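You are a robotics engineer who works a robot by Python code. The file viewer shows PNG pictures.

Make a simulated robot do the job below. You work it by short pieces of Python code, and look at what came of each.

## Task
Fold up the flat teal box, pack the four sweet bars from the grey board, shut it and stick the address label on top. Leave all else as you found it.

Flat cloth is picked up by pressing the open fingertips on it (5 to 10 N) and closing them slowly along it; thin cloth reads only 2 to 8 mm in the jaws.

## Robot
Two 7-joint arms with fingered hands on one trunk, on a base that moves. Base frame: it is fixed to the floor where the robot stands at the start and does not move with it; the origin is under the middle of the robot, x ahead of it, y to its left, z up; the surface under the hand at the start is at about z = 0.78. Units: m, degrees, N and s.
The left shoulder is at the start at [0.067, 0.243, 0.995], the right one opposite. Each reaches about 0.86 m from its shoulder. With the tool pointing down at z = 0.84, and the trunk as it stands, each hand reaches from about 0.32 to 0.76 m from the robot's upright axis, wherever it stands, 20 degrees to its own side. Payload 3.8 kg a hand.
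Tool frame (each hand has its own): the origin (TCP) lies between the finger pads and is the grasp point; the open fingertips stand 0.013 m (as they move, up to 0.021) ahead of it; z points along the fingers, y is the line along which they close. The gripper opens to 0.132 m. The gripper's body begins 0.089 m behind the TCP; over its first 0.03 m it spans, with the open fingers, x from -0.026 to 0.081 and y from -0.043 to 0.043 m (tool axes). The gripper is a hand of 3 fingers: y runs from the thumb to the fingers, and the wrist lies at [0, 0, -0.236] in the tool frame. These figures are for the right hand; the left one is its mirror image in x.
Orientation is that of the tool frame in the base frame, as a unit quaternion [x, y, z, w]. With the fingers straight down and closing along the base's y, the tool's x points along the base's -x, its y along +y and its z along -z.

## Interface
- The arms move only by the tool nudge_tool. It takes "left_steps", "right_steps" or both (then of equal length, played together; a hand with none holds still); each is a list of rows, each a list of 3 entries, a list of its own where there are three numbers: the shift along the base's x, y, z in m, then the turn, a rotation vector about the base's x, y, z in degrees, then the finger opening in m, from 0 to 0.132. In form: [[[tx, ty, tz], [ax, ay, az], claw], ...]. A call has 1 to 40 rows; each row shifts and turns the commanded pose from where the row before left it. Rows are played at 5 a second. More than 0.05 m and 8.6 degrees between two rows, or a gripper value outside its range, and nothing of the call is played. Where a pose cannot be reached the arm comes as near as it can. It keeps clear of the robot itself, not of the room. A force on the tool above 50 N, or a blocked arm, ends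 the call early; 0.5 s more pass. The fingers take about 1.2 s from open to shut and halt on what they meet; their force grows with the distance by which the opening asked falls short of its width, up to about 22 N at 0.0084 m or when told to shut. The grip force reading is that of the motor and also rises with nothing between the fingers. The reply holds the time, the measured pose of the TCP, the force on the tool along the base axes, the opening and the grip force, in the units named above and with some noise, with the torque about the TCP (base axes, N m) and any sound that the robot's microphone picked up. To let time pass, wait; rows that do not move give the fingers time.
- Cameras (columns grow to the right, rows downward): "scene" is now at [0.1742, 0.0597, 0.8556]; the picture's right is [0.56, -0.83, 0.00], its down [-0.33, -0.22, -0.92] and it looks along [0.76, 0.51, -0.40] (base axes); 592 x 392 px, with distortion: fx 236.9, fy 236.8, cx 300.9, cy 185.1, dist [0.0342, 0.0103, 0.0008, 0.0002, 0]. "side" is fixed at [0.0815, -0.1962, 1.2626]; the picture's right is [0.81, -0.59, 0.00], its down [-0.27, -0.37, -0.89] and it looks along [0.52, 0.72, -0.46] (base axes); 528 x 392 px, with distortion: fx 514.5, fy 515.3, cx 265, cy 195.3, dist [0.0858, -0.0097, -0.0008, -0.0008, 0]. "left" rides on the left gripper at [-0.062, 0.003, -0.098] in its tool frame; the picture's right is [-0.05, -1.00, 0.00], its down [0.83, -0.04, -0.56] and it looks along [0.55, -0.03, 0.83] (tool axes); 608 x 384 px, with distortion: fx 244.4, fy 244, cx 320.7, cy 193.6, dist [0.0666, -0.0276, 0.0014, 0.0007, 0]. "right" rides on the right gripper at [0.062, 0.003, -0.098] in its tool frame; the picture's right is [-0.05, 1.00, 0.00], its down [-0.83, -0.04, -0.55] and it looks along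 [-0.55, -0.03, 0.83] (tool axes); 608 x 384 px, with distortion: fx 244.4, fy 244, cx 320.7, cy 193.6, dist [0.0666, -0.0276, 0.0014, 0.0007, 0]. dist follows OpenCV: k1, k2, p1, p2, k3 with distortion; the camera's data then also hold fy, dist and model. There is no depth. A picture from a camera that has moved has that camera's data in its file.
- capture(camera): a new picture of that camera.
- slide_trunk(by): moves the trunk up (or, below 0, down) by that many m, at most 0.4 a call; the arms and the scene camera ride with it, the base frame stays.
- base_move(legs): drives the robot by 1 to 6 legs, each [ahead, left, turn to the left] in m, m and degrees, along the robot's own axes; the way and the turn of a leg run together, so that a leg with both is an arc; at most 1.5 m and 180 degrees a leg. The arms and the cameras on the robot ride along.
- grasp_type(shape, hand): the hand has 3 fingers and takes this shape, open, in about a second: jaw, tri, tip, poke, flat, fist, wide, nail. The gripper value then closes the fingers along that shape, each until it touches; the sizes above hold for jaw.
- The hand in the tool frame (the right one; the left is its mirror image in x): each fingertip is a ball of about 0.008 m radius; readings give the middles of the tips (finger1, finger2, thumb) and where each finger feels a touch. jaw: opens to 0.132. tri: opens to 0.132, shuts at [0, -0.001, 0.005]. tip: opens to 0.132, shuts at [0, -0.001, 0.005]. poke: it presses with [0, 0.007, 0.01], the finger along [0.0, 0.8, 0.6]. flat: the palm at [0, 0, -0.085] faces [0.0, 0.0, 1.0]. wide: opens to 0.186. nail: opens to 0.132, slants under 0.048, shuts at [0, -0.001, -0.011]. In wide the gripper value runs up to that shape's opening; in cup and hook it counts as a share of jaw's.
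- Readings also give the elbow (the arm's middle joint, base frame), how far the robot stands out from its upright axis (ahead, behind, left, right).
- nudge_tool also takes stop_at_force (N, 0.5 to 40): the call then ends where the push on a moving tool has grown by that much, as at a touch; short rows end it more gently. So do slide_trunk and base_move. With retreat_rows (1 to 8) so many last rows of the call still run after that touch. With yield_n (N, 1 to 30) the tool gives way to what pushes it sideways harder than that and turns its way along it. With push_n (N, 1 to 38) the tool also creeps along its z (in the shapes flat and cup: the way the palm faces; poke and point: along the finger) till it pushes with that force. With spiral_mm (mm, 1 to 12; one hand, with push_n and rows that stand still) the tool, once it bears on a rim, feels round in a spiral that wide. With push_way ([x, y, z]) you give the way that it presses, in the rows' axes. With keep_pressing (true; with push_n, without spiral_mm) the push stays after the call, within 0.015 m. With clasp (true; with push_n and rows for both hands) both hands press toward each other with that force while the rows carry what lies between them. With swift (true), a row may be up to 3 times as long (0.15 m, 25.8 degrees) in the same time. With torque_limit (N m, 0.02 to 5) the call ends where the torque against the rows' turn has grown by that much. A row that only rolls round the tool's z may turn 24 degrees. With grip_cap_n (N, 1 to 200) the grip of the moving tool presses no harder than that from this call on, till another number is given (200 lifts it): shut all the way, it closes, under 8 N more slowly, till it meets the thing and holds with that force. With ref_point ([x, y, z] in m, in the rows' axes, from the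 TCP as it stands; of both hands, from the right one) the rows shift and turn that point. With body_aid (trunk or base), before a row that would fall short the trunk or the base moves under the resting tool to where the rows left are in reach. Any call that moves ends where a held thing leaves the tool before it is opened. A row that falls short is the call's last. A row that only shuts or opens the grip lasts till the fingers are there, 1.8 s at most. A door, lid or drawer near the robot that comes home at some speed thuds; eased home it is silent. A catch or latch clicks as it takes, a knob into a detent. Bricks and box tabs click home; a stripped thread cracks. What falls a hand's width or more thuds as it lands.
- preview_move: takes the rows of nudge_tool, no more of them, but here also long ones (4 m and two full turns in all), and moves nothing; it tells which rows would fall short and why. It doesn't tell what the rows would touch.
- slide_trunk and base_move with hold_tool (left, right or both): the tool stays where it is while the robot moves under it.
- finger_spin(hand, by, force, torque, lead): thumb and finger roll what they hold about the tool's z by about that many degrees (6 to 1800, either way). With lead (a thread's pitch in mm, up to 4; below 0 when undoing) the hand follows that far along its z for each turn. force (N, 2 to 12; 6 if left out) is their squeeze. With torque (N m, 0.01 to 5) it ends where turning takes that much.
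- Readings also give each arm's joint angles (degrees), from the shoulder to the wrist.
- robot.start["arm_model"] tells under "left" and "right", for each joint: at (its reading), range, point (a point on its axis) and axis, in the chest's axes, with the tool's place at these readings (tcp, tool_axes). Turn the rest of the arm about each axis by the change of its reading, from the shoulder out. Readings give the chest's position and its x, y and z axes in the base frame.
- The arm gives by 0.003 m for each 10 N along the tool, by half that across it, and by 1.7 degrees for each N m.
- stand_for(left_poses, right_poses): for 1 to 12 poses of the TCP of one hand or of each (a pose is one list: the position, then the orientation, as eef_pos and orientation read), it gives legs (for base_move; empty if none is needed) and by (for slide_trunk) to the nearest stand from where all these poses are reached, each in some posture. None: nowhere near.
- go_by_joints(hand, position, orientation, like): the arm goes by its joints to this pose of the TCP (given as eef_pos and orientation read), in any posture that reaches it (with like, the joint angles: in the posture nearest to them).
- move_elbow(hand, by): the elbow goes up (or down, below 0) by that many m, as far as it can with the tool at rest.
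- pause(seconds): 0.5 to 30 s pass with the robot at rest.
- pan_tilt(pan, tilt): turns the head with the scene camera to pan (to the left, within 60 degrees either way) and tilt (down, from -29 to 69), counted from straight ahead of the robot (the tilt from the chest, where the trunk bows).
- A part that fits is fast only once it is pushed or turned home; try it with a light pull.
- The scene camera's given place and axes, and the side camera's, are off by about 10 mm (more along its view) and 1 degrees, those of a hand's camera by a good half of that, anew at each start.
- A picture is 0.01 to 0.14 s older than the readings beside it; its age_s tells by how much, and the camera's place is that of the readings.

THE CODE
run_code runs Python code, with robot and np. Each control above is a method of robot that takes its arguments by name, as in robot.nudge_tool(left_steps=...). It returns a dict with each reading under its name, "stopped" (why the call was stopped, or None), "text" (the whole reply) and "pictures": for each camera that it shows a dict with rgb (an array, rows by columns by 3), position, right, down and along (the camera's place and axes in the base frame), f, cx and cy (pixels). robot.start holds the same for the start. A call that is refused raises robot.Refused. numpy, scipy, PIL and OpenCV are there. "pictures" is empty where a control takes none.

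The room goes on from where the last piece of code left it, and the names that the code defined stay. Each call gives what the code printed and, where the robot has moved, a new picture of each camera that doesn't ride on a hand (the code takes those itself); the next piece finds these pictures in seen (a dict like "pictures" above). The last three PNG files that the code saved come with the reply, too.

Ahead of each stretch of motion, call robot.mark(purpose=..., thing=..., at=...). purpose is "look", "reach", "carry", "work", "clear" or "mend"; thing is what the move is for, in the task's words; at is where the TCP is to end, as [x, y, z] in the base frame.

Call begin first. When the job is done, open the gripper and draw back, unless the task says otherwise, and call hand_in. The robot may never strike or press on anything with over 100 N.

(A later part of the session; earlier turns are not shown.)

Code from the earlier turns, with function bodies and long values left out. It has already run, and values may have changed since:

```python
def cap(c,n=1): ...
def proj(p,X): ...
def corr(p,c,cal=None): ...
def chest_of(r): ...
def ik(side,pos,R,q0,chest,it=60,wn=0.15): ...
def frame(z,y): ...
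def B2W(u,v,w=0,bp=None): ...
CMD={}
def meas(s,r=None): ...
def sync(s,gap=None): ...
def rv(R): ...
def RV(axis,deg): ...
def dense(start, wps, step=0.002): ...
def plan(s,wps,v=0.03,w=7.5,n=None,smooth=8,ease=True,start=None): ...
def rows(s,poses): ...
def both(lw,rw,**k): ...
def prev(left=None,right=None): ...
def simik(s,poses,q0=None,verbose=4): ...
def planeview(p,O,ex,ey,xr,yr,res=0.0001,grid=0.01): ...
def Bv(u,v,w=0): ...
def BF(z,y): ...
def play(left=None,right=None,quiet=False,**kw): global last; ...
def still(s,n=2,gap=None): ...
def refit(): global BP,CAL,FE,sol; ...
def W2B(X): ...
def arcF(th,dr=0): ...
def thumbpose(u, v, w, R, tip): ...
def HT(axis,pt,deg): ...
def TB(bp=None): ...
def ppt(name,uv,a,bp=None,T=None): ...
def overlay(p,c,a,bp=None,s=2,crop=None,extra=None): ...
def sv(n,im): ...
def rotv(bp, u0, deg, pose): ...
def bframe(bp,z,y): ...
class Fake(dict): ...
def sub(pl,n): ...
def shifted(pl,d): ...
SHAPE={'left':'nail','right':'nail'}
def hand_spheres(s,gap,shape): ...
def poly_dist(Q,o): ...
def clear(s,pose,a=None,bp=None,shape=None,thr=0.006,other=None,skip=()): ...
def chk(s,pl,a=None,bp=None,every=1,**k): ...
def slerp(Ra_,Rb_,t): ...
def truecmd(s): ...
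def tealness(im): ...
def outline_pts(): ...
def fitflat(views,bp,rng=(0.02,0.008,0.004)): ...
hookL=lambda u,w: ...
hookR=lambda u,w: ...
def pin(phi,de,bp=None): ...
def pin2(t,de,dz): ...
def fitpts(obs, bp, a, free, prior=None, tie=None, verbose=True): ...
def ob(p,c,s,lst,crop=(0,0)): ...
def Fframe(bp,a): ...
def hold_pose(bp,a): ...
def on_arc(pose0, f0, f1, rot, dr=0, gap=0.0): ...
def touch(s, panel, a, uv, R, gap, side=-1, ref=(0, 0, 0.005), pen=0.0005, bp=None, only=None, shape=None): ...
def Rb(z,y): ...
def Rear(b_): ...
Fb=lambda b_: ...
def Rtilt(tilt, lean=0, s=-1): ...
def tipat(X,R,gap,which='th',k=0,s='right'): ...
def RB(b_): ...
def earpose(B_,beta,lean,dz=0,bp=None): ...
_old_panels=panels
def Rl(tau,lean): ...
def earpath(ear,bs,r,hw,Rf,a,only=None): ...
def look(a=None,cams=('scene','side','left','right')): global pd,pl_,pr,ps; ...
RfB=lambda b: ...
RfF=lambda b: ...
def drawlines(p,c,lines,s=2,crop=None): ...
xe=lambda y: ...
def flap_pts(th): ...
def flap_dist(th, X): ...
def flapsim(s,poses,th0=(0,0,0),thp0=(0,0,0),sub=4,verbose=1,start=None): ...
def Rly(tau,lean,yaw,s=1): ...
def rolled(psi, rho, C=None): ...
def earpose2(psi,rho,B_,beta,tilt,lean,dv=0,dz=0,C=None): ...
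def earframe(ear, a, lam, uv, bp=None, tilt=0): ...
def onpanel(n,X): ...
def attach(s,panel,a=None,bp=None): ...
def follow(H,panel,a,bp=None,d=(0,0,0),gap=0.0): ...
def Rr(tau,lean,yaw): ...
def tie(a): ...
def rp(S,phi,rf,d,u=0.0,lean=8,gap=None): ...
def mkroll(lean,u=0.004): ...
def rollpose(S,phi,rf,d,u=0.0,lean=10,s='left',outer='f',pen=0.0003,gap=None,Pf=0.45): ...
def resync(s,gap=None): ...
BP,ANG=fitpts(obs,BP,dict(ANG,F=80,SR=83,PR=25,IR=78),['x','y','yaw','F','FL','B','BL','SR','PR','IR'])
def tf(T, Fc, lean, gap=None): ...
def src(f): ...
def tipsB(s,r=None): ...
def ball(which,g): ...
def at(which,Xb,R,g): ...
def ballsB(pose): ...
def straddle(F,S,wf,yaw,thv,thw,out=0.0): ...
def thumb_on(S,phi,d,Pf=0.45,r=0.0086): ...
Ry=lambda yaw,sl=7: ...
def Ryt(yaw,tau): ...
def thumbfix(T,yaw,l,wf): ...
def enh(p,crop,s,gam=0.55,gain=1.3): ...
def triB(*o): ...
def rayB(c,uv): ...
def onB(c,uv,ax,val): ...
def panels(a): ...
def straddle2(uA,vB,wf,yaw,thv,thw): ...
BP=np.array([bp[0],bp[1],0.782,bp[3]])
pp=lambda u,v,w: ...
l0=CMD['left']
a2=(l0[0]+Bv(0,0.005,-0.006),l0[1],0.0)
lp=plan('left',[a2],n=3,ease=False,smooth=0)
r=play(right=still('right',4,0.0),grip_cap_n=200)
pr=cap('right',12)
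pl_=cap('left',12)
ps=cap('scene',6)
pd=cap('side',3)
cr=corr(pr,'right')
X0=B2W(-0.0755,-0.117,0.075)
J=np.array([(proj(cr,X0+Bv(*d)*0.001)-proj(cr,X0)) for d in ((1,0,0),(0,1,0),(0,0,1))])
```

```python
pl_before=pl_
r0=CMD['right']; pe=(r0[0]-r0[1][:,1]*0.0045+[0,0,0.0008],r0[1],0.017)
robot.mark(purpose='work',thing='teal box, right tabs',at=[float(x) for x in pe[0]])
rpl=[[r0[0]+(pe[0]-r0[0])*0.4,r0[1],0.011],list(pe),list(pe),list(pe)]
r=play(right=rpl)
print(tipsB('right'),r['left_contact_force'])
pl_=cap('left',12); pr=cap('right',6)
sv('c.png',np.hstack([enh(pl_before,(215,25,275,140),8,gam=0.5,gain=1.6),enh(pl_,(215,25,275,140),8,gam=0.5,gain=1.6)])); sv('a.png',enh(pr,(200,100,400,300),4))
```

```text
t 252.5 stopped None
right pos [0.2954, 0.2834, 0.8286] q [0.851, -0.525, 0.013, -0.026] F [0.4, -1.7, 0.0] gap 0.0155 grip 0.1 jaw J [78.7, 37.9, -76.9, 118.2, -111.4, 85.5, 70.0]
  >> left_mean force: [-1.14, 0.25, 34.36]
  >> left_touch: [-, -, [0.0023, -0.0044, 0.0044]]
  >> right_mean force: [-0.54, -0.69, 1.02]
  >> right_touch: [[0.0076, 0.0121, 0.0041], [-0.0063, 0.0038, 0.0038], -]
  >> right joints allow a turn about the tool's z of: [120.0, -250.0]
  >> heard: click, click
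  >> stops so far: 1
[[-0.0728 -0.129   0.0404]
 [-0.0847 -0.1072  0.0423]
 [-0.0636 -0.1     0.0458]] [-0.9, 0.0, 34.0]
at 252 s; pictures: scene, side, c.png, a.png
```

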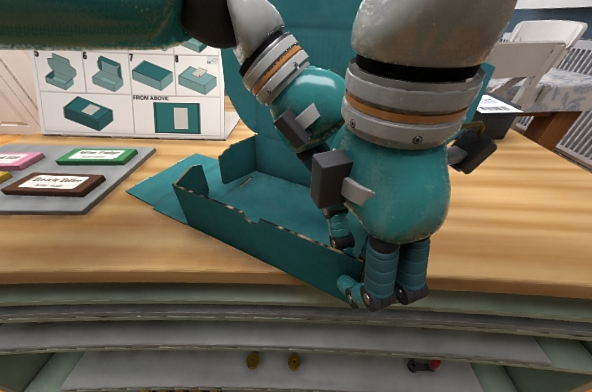

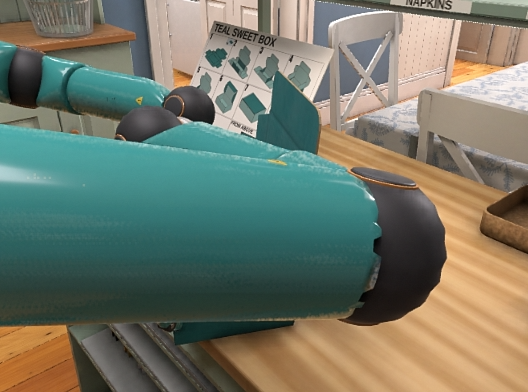

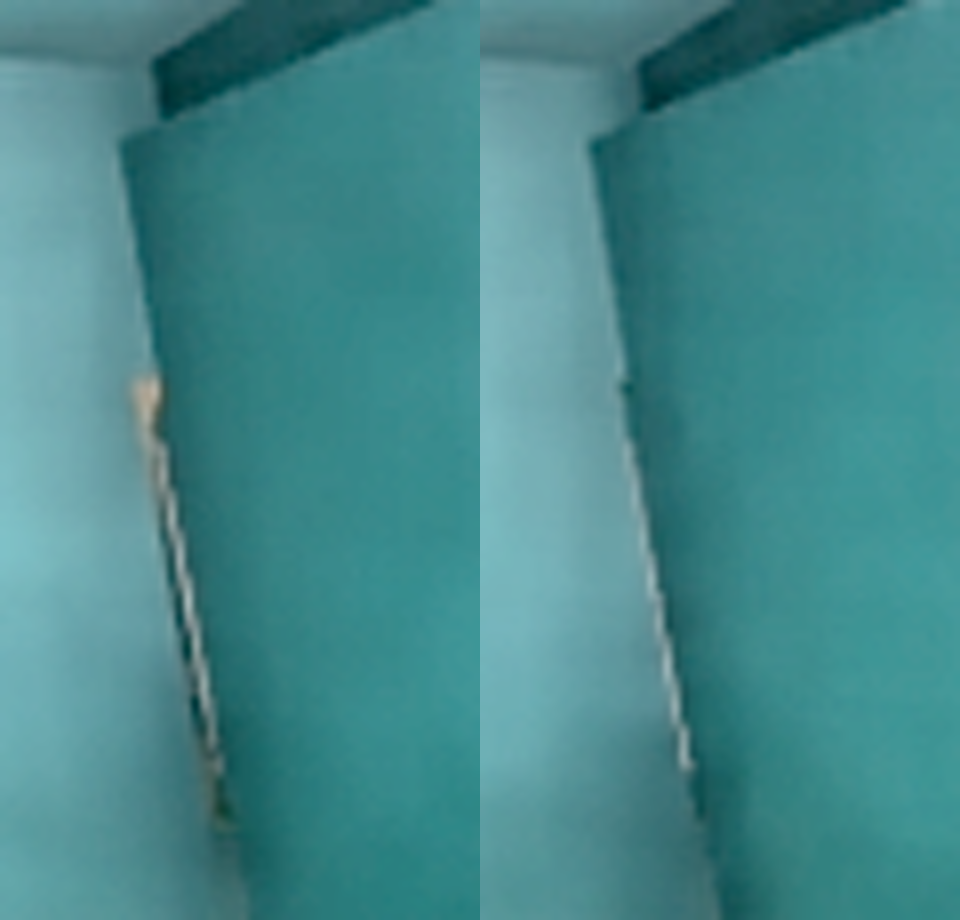

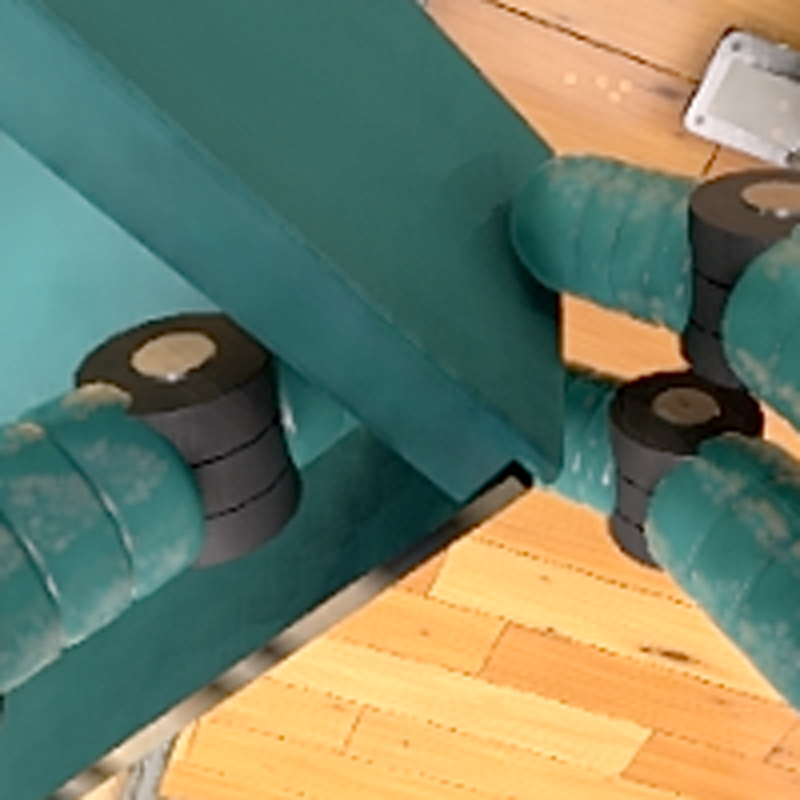

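```python
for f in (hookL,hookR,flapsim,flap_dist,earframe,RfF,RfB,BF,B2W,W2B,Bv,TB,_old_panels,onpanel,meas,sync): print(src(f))
print(SHAPE)
pl_=cap('left',3); ps=cap('scene',3); pd=cap('side',3); pr=cap('right',3)
sv('a.png',overlay(ps,'scene',{**ANG,'B':83},s=4,crop=(100,120,400,330)))
```

```text
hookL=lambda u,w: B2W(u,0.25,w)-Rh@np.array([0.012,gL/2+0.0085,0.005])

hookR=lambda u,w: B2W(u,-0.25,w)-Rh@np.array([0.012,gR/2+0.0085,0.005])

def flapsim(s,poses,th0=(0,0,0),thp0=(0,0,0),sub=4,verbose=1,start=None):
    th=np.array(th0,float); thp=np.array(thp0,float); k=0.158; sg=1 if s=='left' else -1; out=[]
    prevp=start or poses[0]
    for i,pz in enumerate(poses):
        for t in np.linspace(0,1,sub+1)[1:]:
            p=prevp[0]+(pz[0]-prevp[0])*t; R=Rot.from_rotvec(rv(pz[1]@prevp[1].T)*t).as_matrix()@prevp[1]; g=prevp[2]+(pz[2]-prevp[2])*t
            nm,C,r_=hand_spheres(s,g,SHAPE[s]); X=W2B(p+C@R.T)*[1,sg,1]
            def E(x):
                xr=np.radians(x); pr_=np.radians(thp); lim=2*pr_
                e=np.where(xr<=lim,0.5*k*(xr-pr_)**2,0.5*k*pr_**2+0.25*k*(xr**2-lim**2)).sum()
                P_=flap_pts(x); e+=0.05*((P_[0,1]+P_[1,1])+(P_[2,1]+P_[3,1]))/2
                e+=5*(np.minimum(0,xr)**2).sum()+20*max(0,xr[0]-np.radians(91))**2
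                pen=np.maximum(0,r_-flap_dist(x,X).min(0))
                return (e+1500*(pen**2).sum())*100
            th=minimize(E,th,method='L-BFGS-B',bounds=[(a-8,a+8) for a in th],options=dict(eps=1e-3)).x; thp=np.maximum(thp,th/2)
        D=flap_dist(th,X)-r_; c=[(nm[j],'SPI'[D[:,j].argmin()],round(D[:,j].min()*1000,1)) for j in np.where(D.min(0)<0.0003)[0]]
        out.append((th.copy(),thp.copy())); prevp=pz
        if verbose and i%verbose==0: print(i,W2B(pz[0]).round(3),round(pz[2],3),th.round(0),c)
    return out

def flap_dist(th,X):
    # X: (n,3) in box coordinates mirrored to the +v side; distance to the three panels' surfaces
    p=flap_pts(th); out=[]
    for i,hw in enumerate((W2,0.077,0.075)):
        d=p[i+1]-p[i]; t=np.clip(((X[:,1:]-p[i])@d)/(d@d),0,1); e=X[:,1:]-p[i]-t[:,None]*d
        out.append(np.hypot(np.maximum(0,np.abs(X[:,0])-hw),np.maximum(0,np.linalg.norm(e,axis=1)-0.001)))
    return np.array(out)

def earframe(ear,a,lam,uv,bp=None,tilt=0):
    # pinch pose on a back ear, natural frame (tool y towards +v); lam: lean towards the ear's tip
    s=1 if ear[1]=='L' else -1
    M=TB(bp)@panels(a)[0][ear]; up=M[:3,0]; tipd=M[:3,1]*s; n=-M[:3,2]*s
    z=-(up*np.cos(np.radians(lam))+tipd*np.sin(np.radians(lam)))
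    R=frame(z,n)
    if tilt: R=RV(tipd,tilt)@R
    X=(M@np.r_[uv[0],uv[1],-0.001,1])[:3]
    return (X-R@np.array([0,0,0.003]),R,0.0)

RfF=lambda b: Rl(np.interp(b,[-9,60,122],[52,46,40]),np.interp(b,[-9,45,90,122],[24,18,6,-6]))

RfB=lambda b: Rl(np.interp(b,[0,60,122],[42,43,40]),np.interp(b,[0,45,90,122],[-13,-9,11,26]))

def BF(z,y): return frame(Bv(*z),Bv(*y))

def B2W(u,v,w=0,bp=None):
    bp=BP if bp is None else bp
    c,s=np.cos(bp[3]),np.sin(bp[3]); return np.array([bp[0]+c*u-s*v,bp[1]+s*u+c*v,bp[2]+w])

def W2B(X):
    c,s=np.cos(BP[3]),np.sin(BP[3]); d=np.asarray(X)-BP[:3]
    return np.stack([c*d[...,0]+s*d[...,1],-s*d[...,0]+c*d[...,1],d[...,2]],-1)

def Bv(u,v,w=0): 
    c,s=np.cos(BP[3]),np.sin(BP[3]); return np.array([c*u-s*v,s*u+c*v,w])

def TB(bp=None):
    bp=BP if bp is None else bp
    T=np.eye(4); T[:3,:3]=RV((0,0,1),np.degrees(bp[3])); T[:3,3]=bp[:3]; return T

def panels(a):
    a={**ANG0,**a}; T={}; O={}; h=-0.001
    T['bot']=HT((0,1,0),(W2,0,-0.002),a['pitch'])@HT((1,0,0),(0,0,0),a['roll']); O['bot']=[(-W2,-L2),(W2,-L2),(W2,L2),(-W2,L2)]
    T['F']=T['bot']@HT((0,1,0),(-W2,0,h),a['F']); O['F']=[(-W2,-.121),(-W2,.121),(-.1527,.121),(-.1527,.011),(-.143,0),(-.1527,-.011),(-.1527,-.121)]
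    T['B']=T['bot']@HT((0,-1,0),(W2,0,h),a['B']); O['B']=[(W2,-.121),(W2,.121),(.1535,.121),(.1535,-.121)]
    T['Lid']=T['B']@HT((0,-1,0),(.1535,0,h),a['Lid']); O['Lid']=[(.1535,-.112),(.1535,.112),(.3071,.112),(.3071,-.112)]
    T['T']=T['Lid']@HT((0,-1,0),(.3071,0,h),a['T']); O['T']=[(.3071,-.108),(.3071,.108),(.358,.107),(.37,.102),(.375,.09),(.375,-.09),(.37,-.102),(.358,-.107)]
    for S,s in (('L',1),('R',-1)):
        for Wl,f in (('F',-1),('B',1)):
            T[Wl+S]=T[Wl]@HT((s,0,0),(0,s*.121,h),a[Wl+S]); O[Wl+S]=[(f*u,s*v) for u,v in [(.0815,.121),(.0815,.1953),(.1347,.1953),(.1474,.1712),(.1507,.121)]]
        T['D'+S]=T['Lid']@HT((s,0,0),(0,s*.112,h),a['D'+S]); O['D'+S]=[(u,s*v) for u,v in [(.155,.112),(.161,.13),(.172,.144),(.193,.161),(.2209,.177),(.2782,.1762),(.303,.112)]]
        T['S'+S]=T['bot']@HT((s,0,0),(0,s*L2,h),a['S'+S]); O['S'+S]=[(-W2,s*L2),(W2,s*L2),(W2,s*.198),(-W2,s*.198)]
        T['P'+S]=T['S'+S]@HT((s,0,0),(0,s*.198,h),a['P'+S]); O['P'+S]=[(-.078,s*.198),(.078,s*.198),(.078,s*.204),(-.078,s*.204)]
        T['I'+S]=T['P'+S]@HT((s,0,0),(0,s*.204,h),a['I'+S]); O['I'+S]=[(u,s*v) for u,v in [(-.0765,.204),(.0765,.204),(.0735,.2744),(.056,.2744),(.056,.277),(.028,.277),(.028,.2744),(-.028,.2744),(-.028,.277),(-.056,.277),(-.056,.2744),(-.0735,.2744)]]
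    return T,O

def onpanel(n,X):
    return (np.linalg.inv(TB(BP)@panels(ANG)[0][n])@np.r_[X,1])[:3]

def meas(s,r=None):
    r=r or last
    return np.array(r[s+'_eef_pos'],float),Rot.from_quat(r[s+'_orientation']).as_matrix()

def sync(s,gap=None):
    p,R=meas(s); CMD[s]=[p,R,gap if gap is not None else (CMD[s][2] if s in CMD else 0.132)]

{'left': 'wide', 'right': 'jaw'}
at 252 s; pictures: a.png
```

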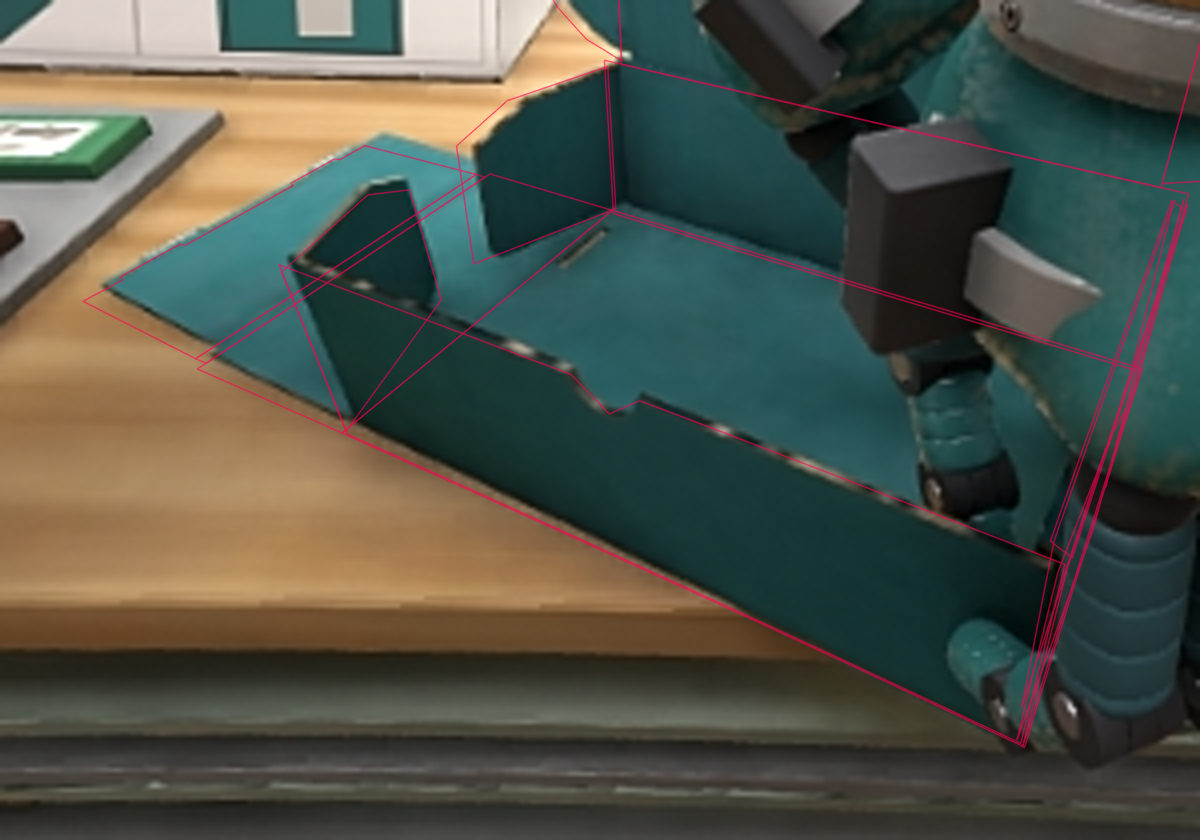

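```python
ANG.update(PR=88,IR=92,B=84,F=88,BL=74,FL=70)
l0=CMD['left']; r0=CMD['right']
lu=(l0[0]+Bv(0,-0.003,0.019),l0[1],0.0); ru=(r0[0]+r0[1][:,1]*0.002+[0,0,0.001],r0[1],0.0115)
BPT=np.array([0.386,0.355,0.782,np.radians(12)])
def moved(pose,bp0,bp1):
    M=TB(bp1)@np.linalg.inv(TB(bp0)); return [M[:3,:3]@pose[0]+M[:3,3],M[:3,:3]@pose[1],pose[2]]
sp=np.r_[0.4,0.8,np.ones(7),0.8,0.4]; ts=np.cumsum(sp)/sp.sum()
ldr=[moved(lu,BP,BP+(BPT-BP)*t) for t in ts]; rdr=[moved(ru,BP,BP+(BPT-BP)*t) for t in ts]
lp=plan('left',[lu],n=3,ease=False,smooth=0); rpl=plan('right',[ru],n=3,ease=False,smooth=0)
prev(left=lp+ldr,right=rpl+rdr)
robot.mark(purpose='work',thing='teal box',at=[float(x) for x in ldr[-1][0]])
r=play(left=lp+[lp[-1]],right=rpl)
print(tipsB('left'))
if 4<r['left_contact_force'][2]<16 and not r['stopped']:
    r=play(left=ldr,right=rdr)
    BP=BPT.copy(); look(ANG)
```

```text
PREVIEW: every row is in reach
left fingertips at the last pose, as now bent (base frame): [[0.43, 0.247, 0.864], [0.407, 0.241, 0.865], [0.419, 0.243, 0.863]]
right fingertips at the last pose, as now bent (base frame): [[0.341, 0.212, 0.823], [0.324, 0.23, 0.826], [0.345, 0.242, 0.828]]
t 254.4 stopped None
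left pos [0.3714, 0.2504, 0.8668] q [0.196, 0.914, -0.356, 0.011] F [0.2, 0.4, 4.9] gap 0.0 grip 19.8 wide J [68.9, 39.0, -62.5, 98.0, -87.7, 55.9, -52.9]
right pos [0.2951, 0.282, 0.8286] q [0.851, -0.525, 0.013, -0.026] F [-0.9, -0.9, 1.1] gap 0.0117 grip 0.0 jaw J [78.6, 38.1, -76.9, 118.9, -111.5, 85.7, 70.5]
  >> right_touch: [[0.0065, 0.0076, 0.0061], -, -]
  >> left joints allow a turn about the tool's z of: [110.0, -330.0]
  >> right joints allow a turn about the tool's z of: [120.0, -250.0]
  >> stops so far: 1
[[ 0.025  -0.1117  0.0831]
 [-0.0001 -0.1143  0.0845]
 [ 0.0128 -0.1129  0.084 ]]
t 257.9 stopped None
left pos [0.4187, 0.2475, 0.8615] q [-0.073, 0.932, -0.338, 0.111] F [0.5, 0.6, 0.1] gap 0.0 grip 21.7 wide J [66.5, 38.4, -63.2, 105.8, -122.1, 51.4, -2.6]
right pos [0.3401, 0.2311, 0.8301] q [0.965, -0.26, 0.005, -0.028] F [0.5, -0.4, -1.0] gap 0.0119 grip 0.1 jaw J [79.8, 47.9, -78.1, 114.8, -105.8, 78.2, 24.8]
  >> left joints allow a turn about the tool's z of: [250.0, -220.0]
  >> right joints allow a turn about the tool's z of: [160.0, -200.0]
  >> stops so far: 1
at 259 s; pictures: scene, side, a.png, c.png, b.png
```

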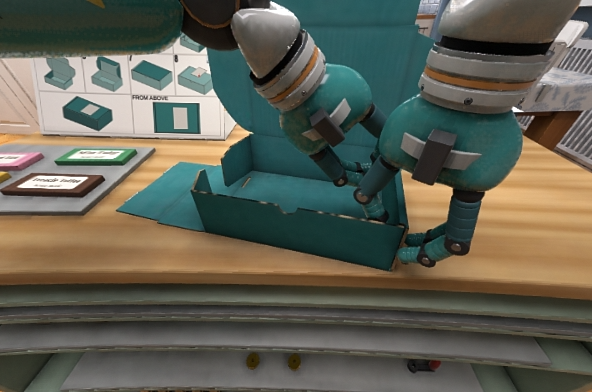

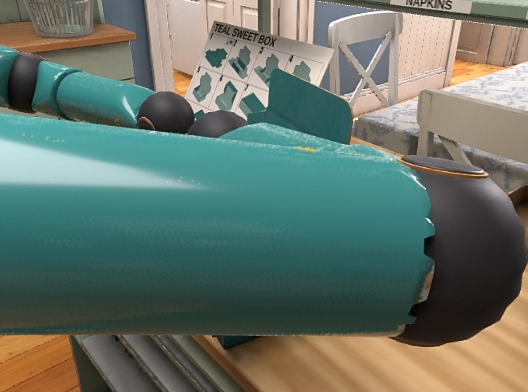

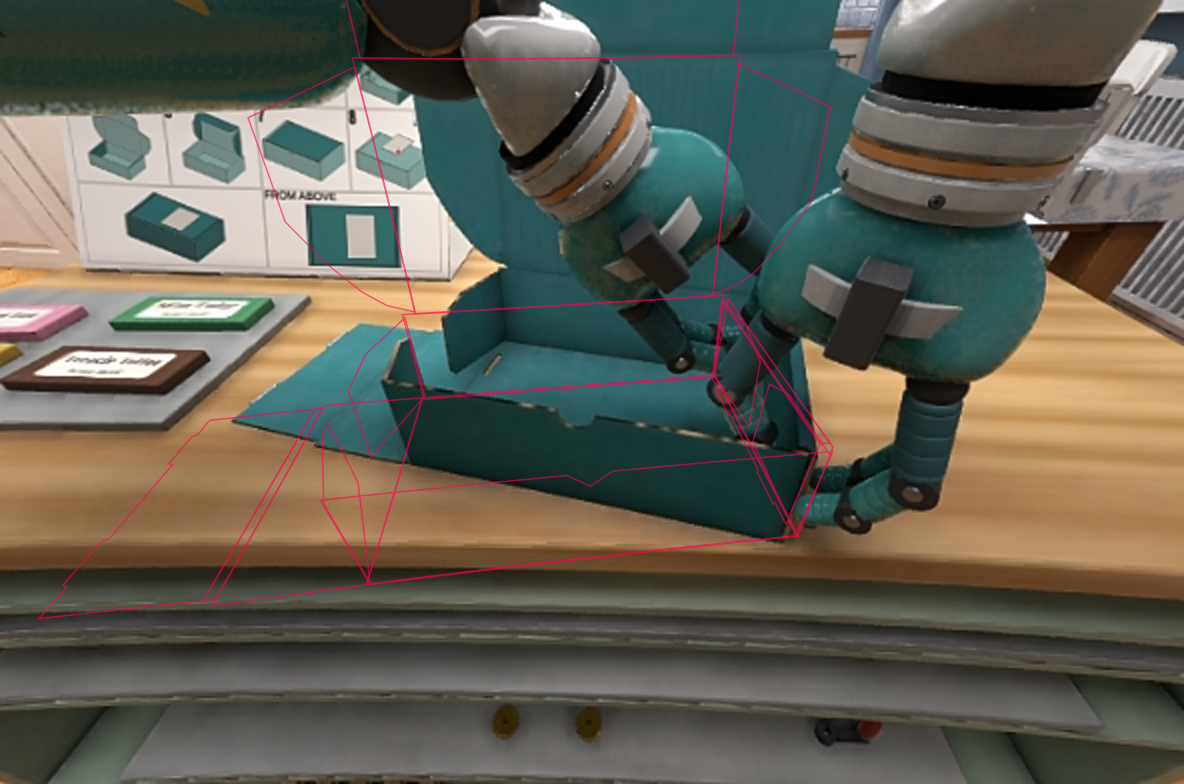

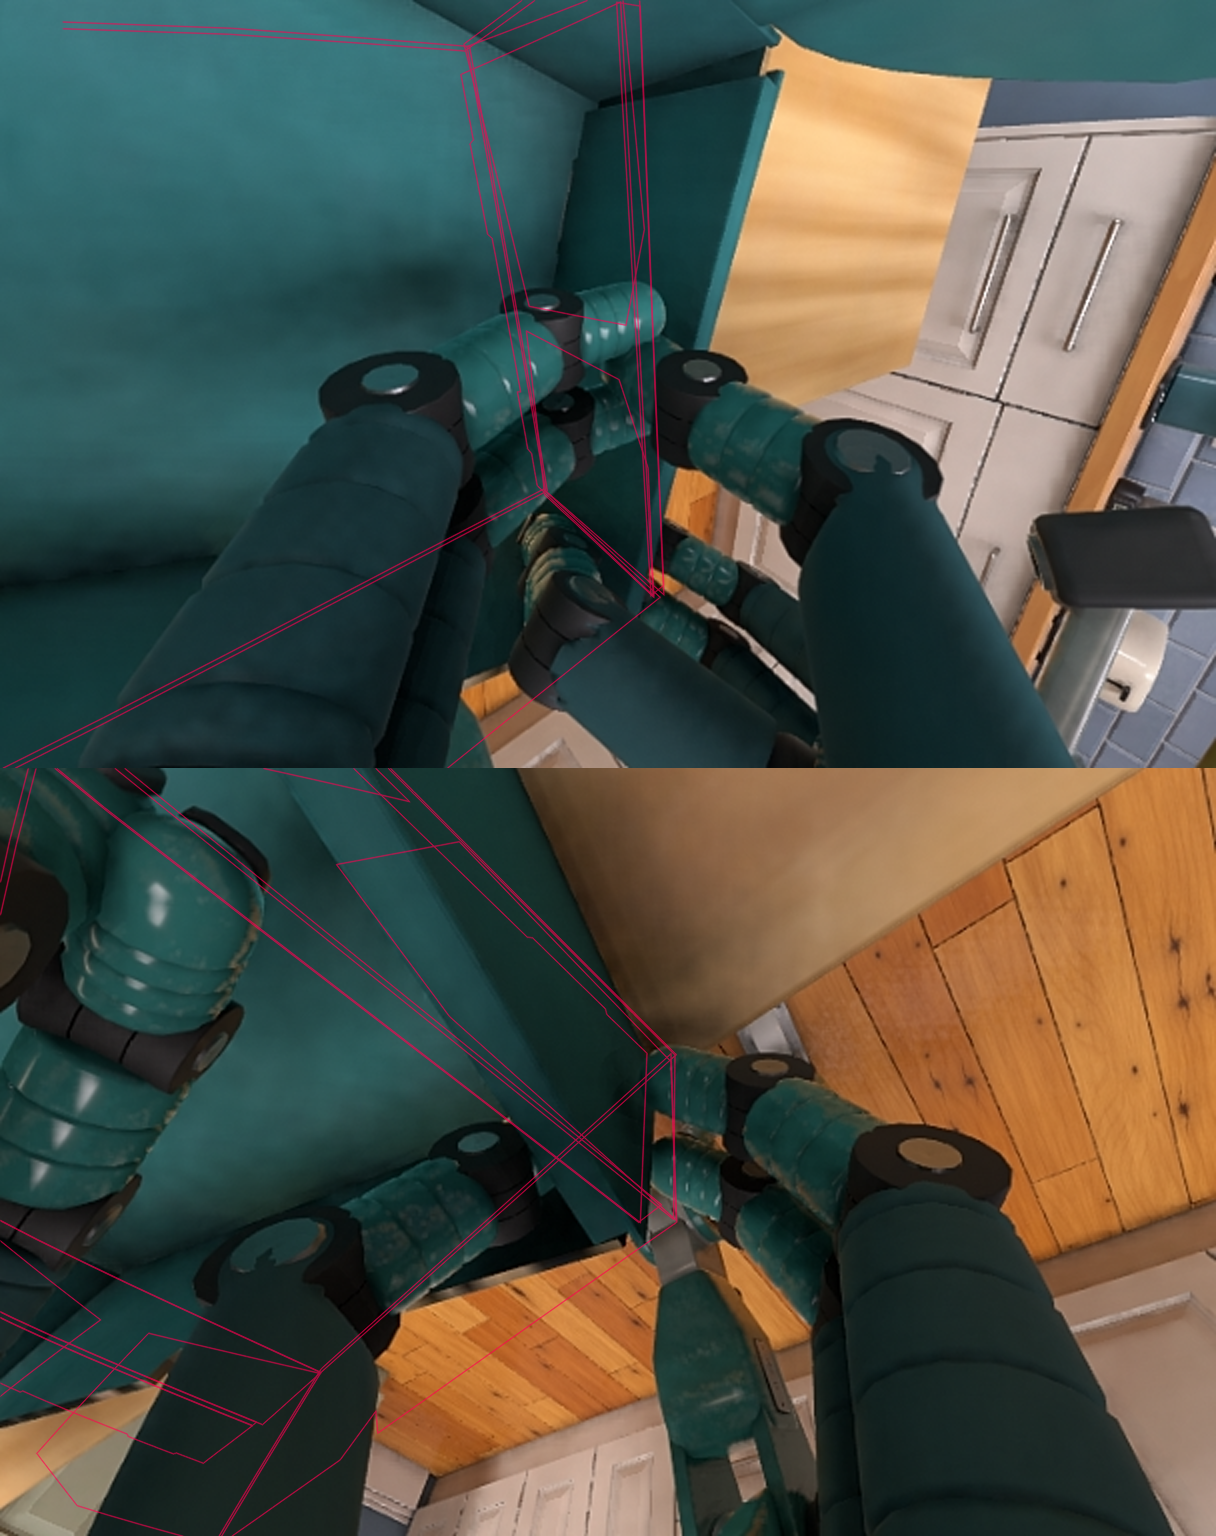

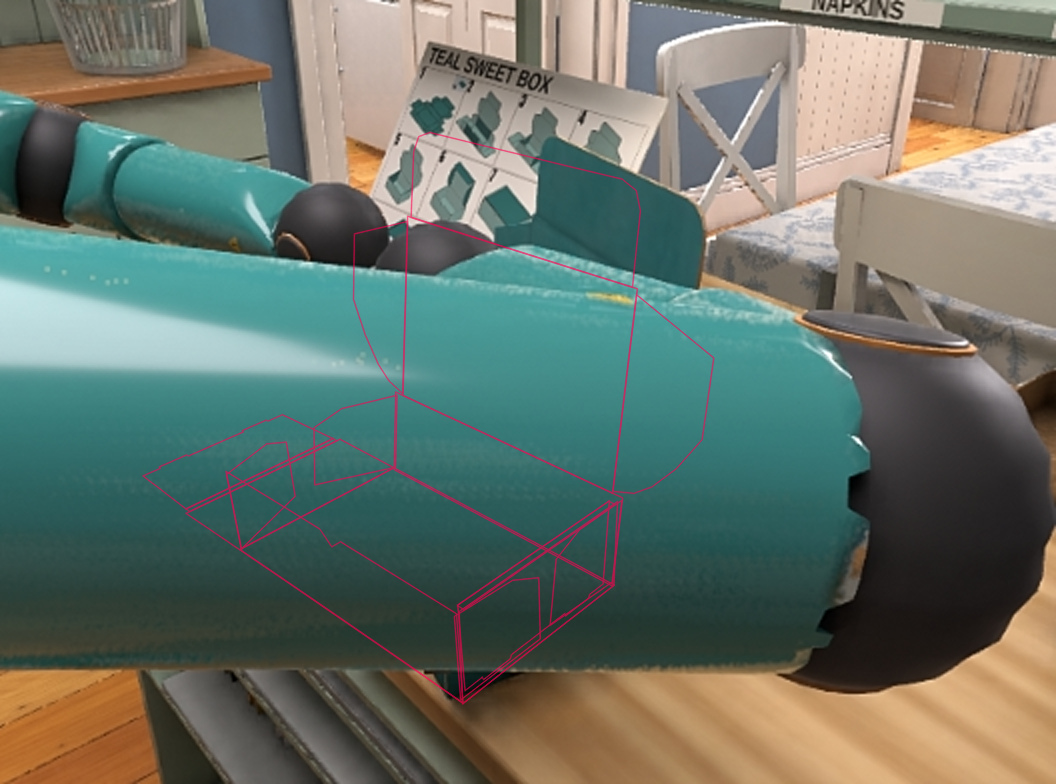

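```python
obs=ob(ps,'scene',2,[('bot',(-0.079,-0.1222),(783,539)),('F',(-0.1527,0.121),(384,381)),('F',(-0.1527,-0.121),(812,455)),('IL',(-0.072,0.2738),(233,421)),('IL',(0.072,0.2738),(359,324)),('SL',(-0.079,0.1965),(315,446)),('B',(0.1535,0.121),(502,268)),('bot',(0.079,0.121),(505,341)),('BL',(0.0815,0.1953),(455,373)),('Lid',(0.3071,-0.112),(832,50))])
obs+=ob(pl_,'left',2,[('bot',(0.078,-0.12),(598,102)),('SR',(0.079,-0.1965),(780,70))])
obs+=ob(pd,'side',2,[('T',(0.37,0.102),(545,143)),('T',(0.37,-0.102),(695,205))])
bp,aa=fitpts(obs,[0.425,0.335,0.782,np.radians(-9)],ANG,['x','y','yaw','F','B','BL','Lid'])
BP=bp.copy(); ANG.update(aa)
sv('a.png',overlay(ps,'scene',aa,bp,s=4,crop=(100,120,430,290))); sv('c.png',np.vstack([overlay(pl_,'left',aa,bp,s=2),overlay(pr,'right',aa,bp,s=2)]))
print(tipsB('left'),tipsB('right'))
```

```text
bp [ 0.4271  0.3376  0.782  -0.1575] yaw -9.02 {'F': 88.7, 'B': 80.4, 'Lid': 5.7, 'FR': 88.0, 'FL': 70.0, 'BR': 88.0, 'BL': 80.8, 'SR': 90.0, 'PR': 88.0, 'IR': 92.0}
 resid [1.  1.2 0.8 0.4 0.7 0.7 1.5 0.5 0.  2.8 0.9 1.5 3.8 4.5]
[[ 0.0181 -0.0873  0.0758]
 [-0.0042 -0.0968  0.0764]
 [ 0.0063 -0.0926  0.0788]] [[-0.0629 -0.1352  0.0429]
 [-0.0846 -0.1263  0.0424]
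 [-0.0632 -0.1045  0.0456]]
at 259 s; pictures: a.png, c.png
```

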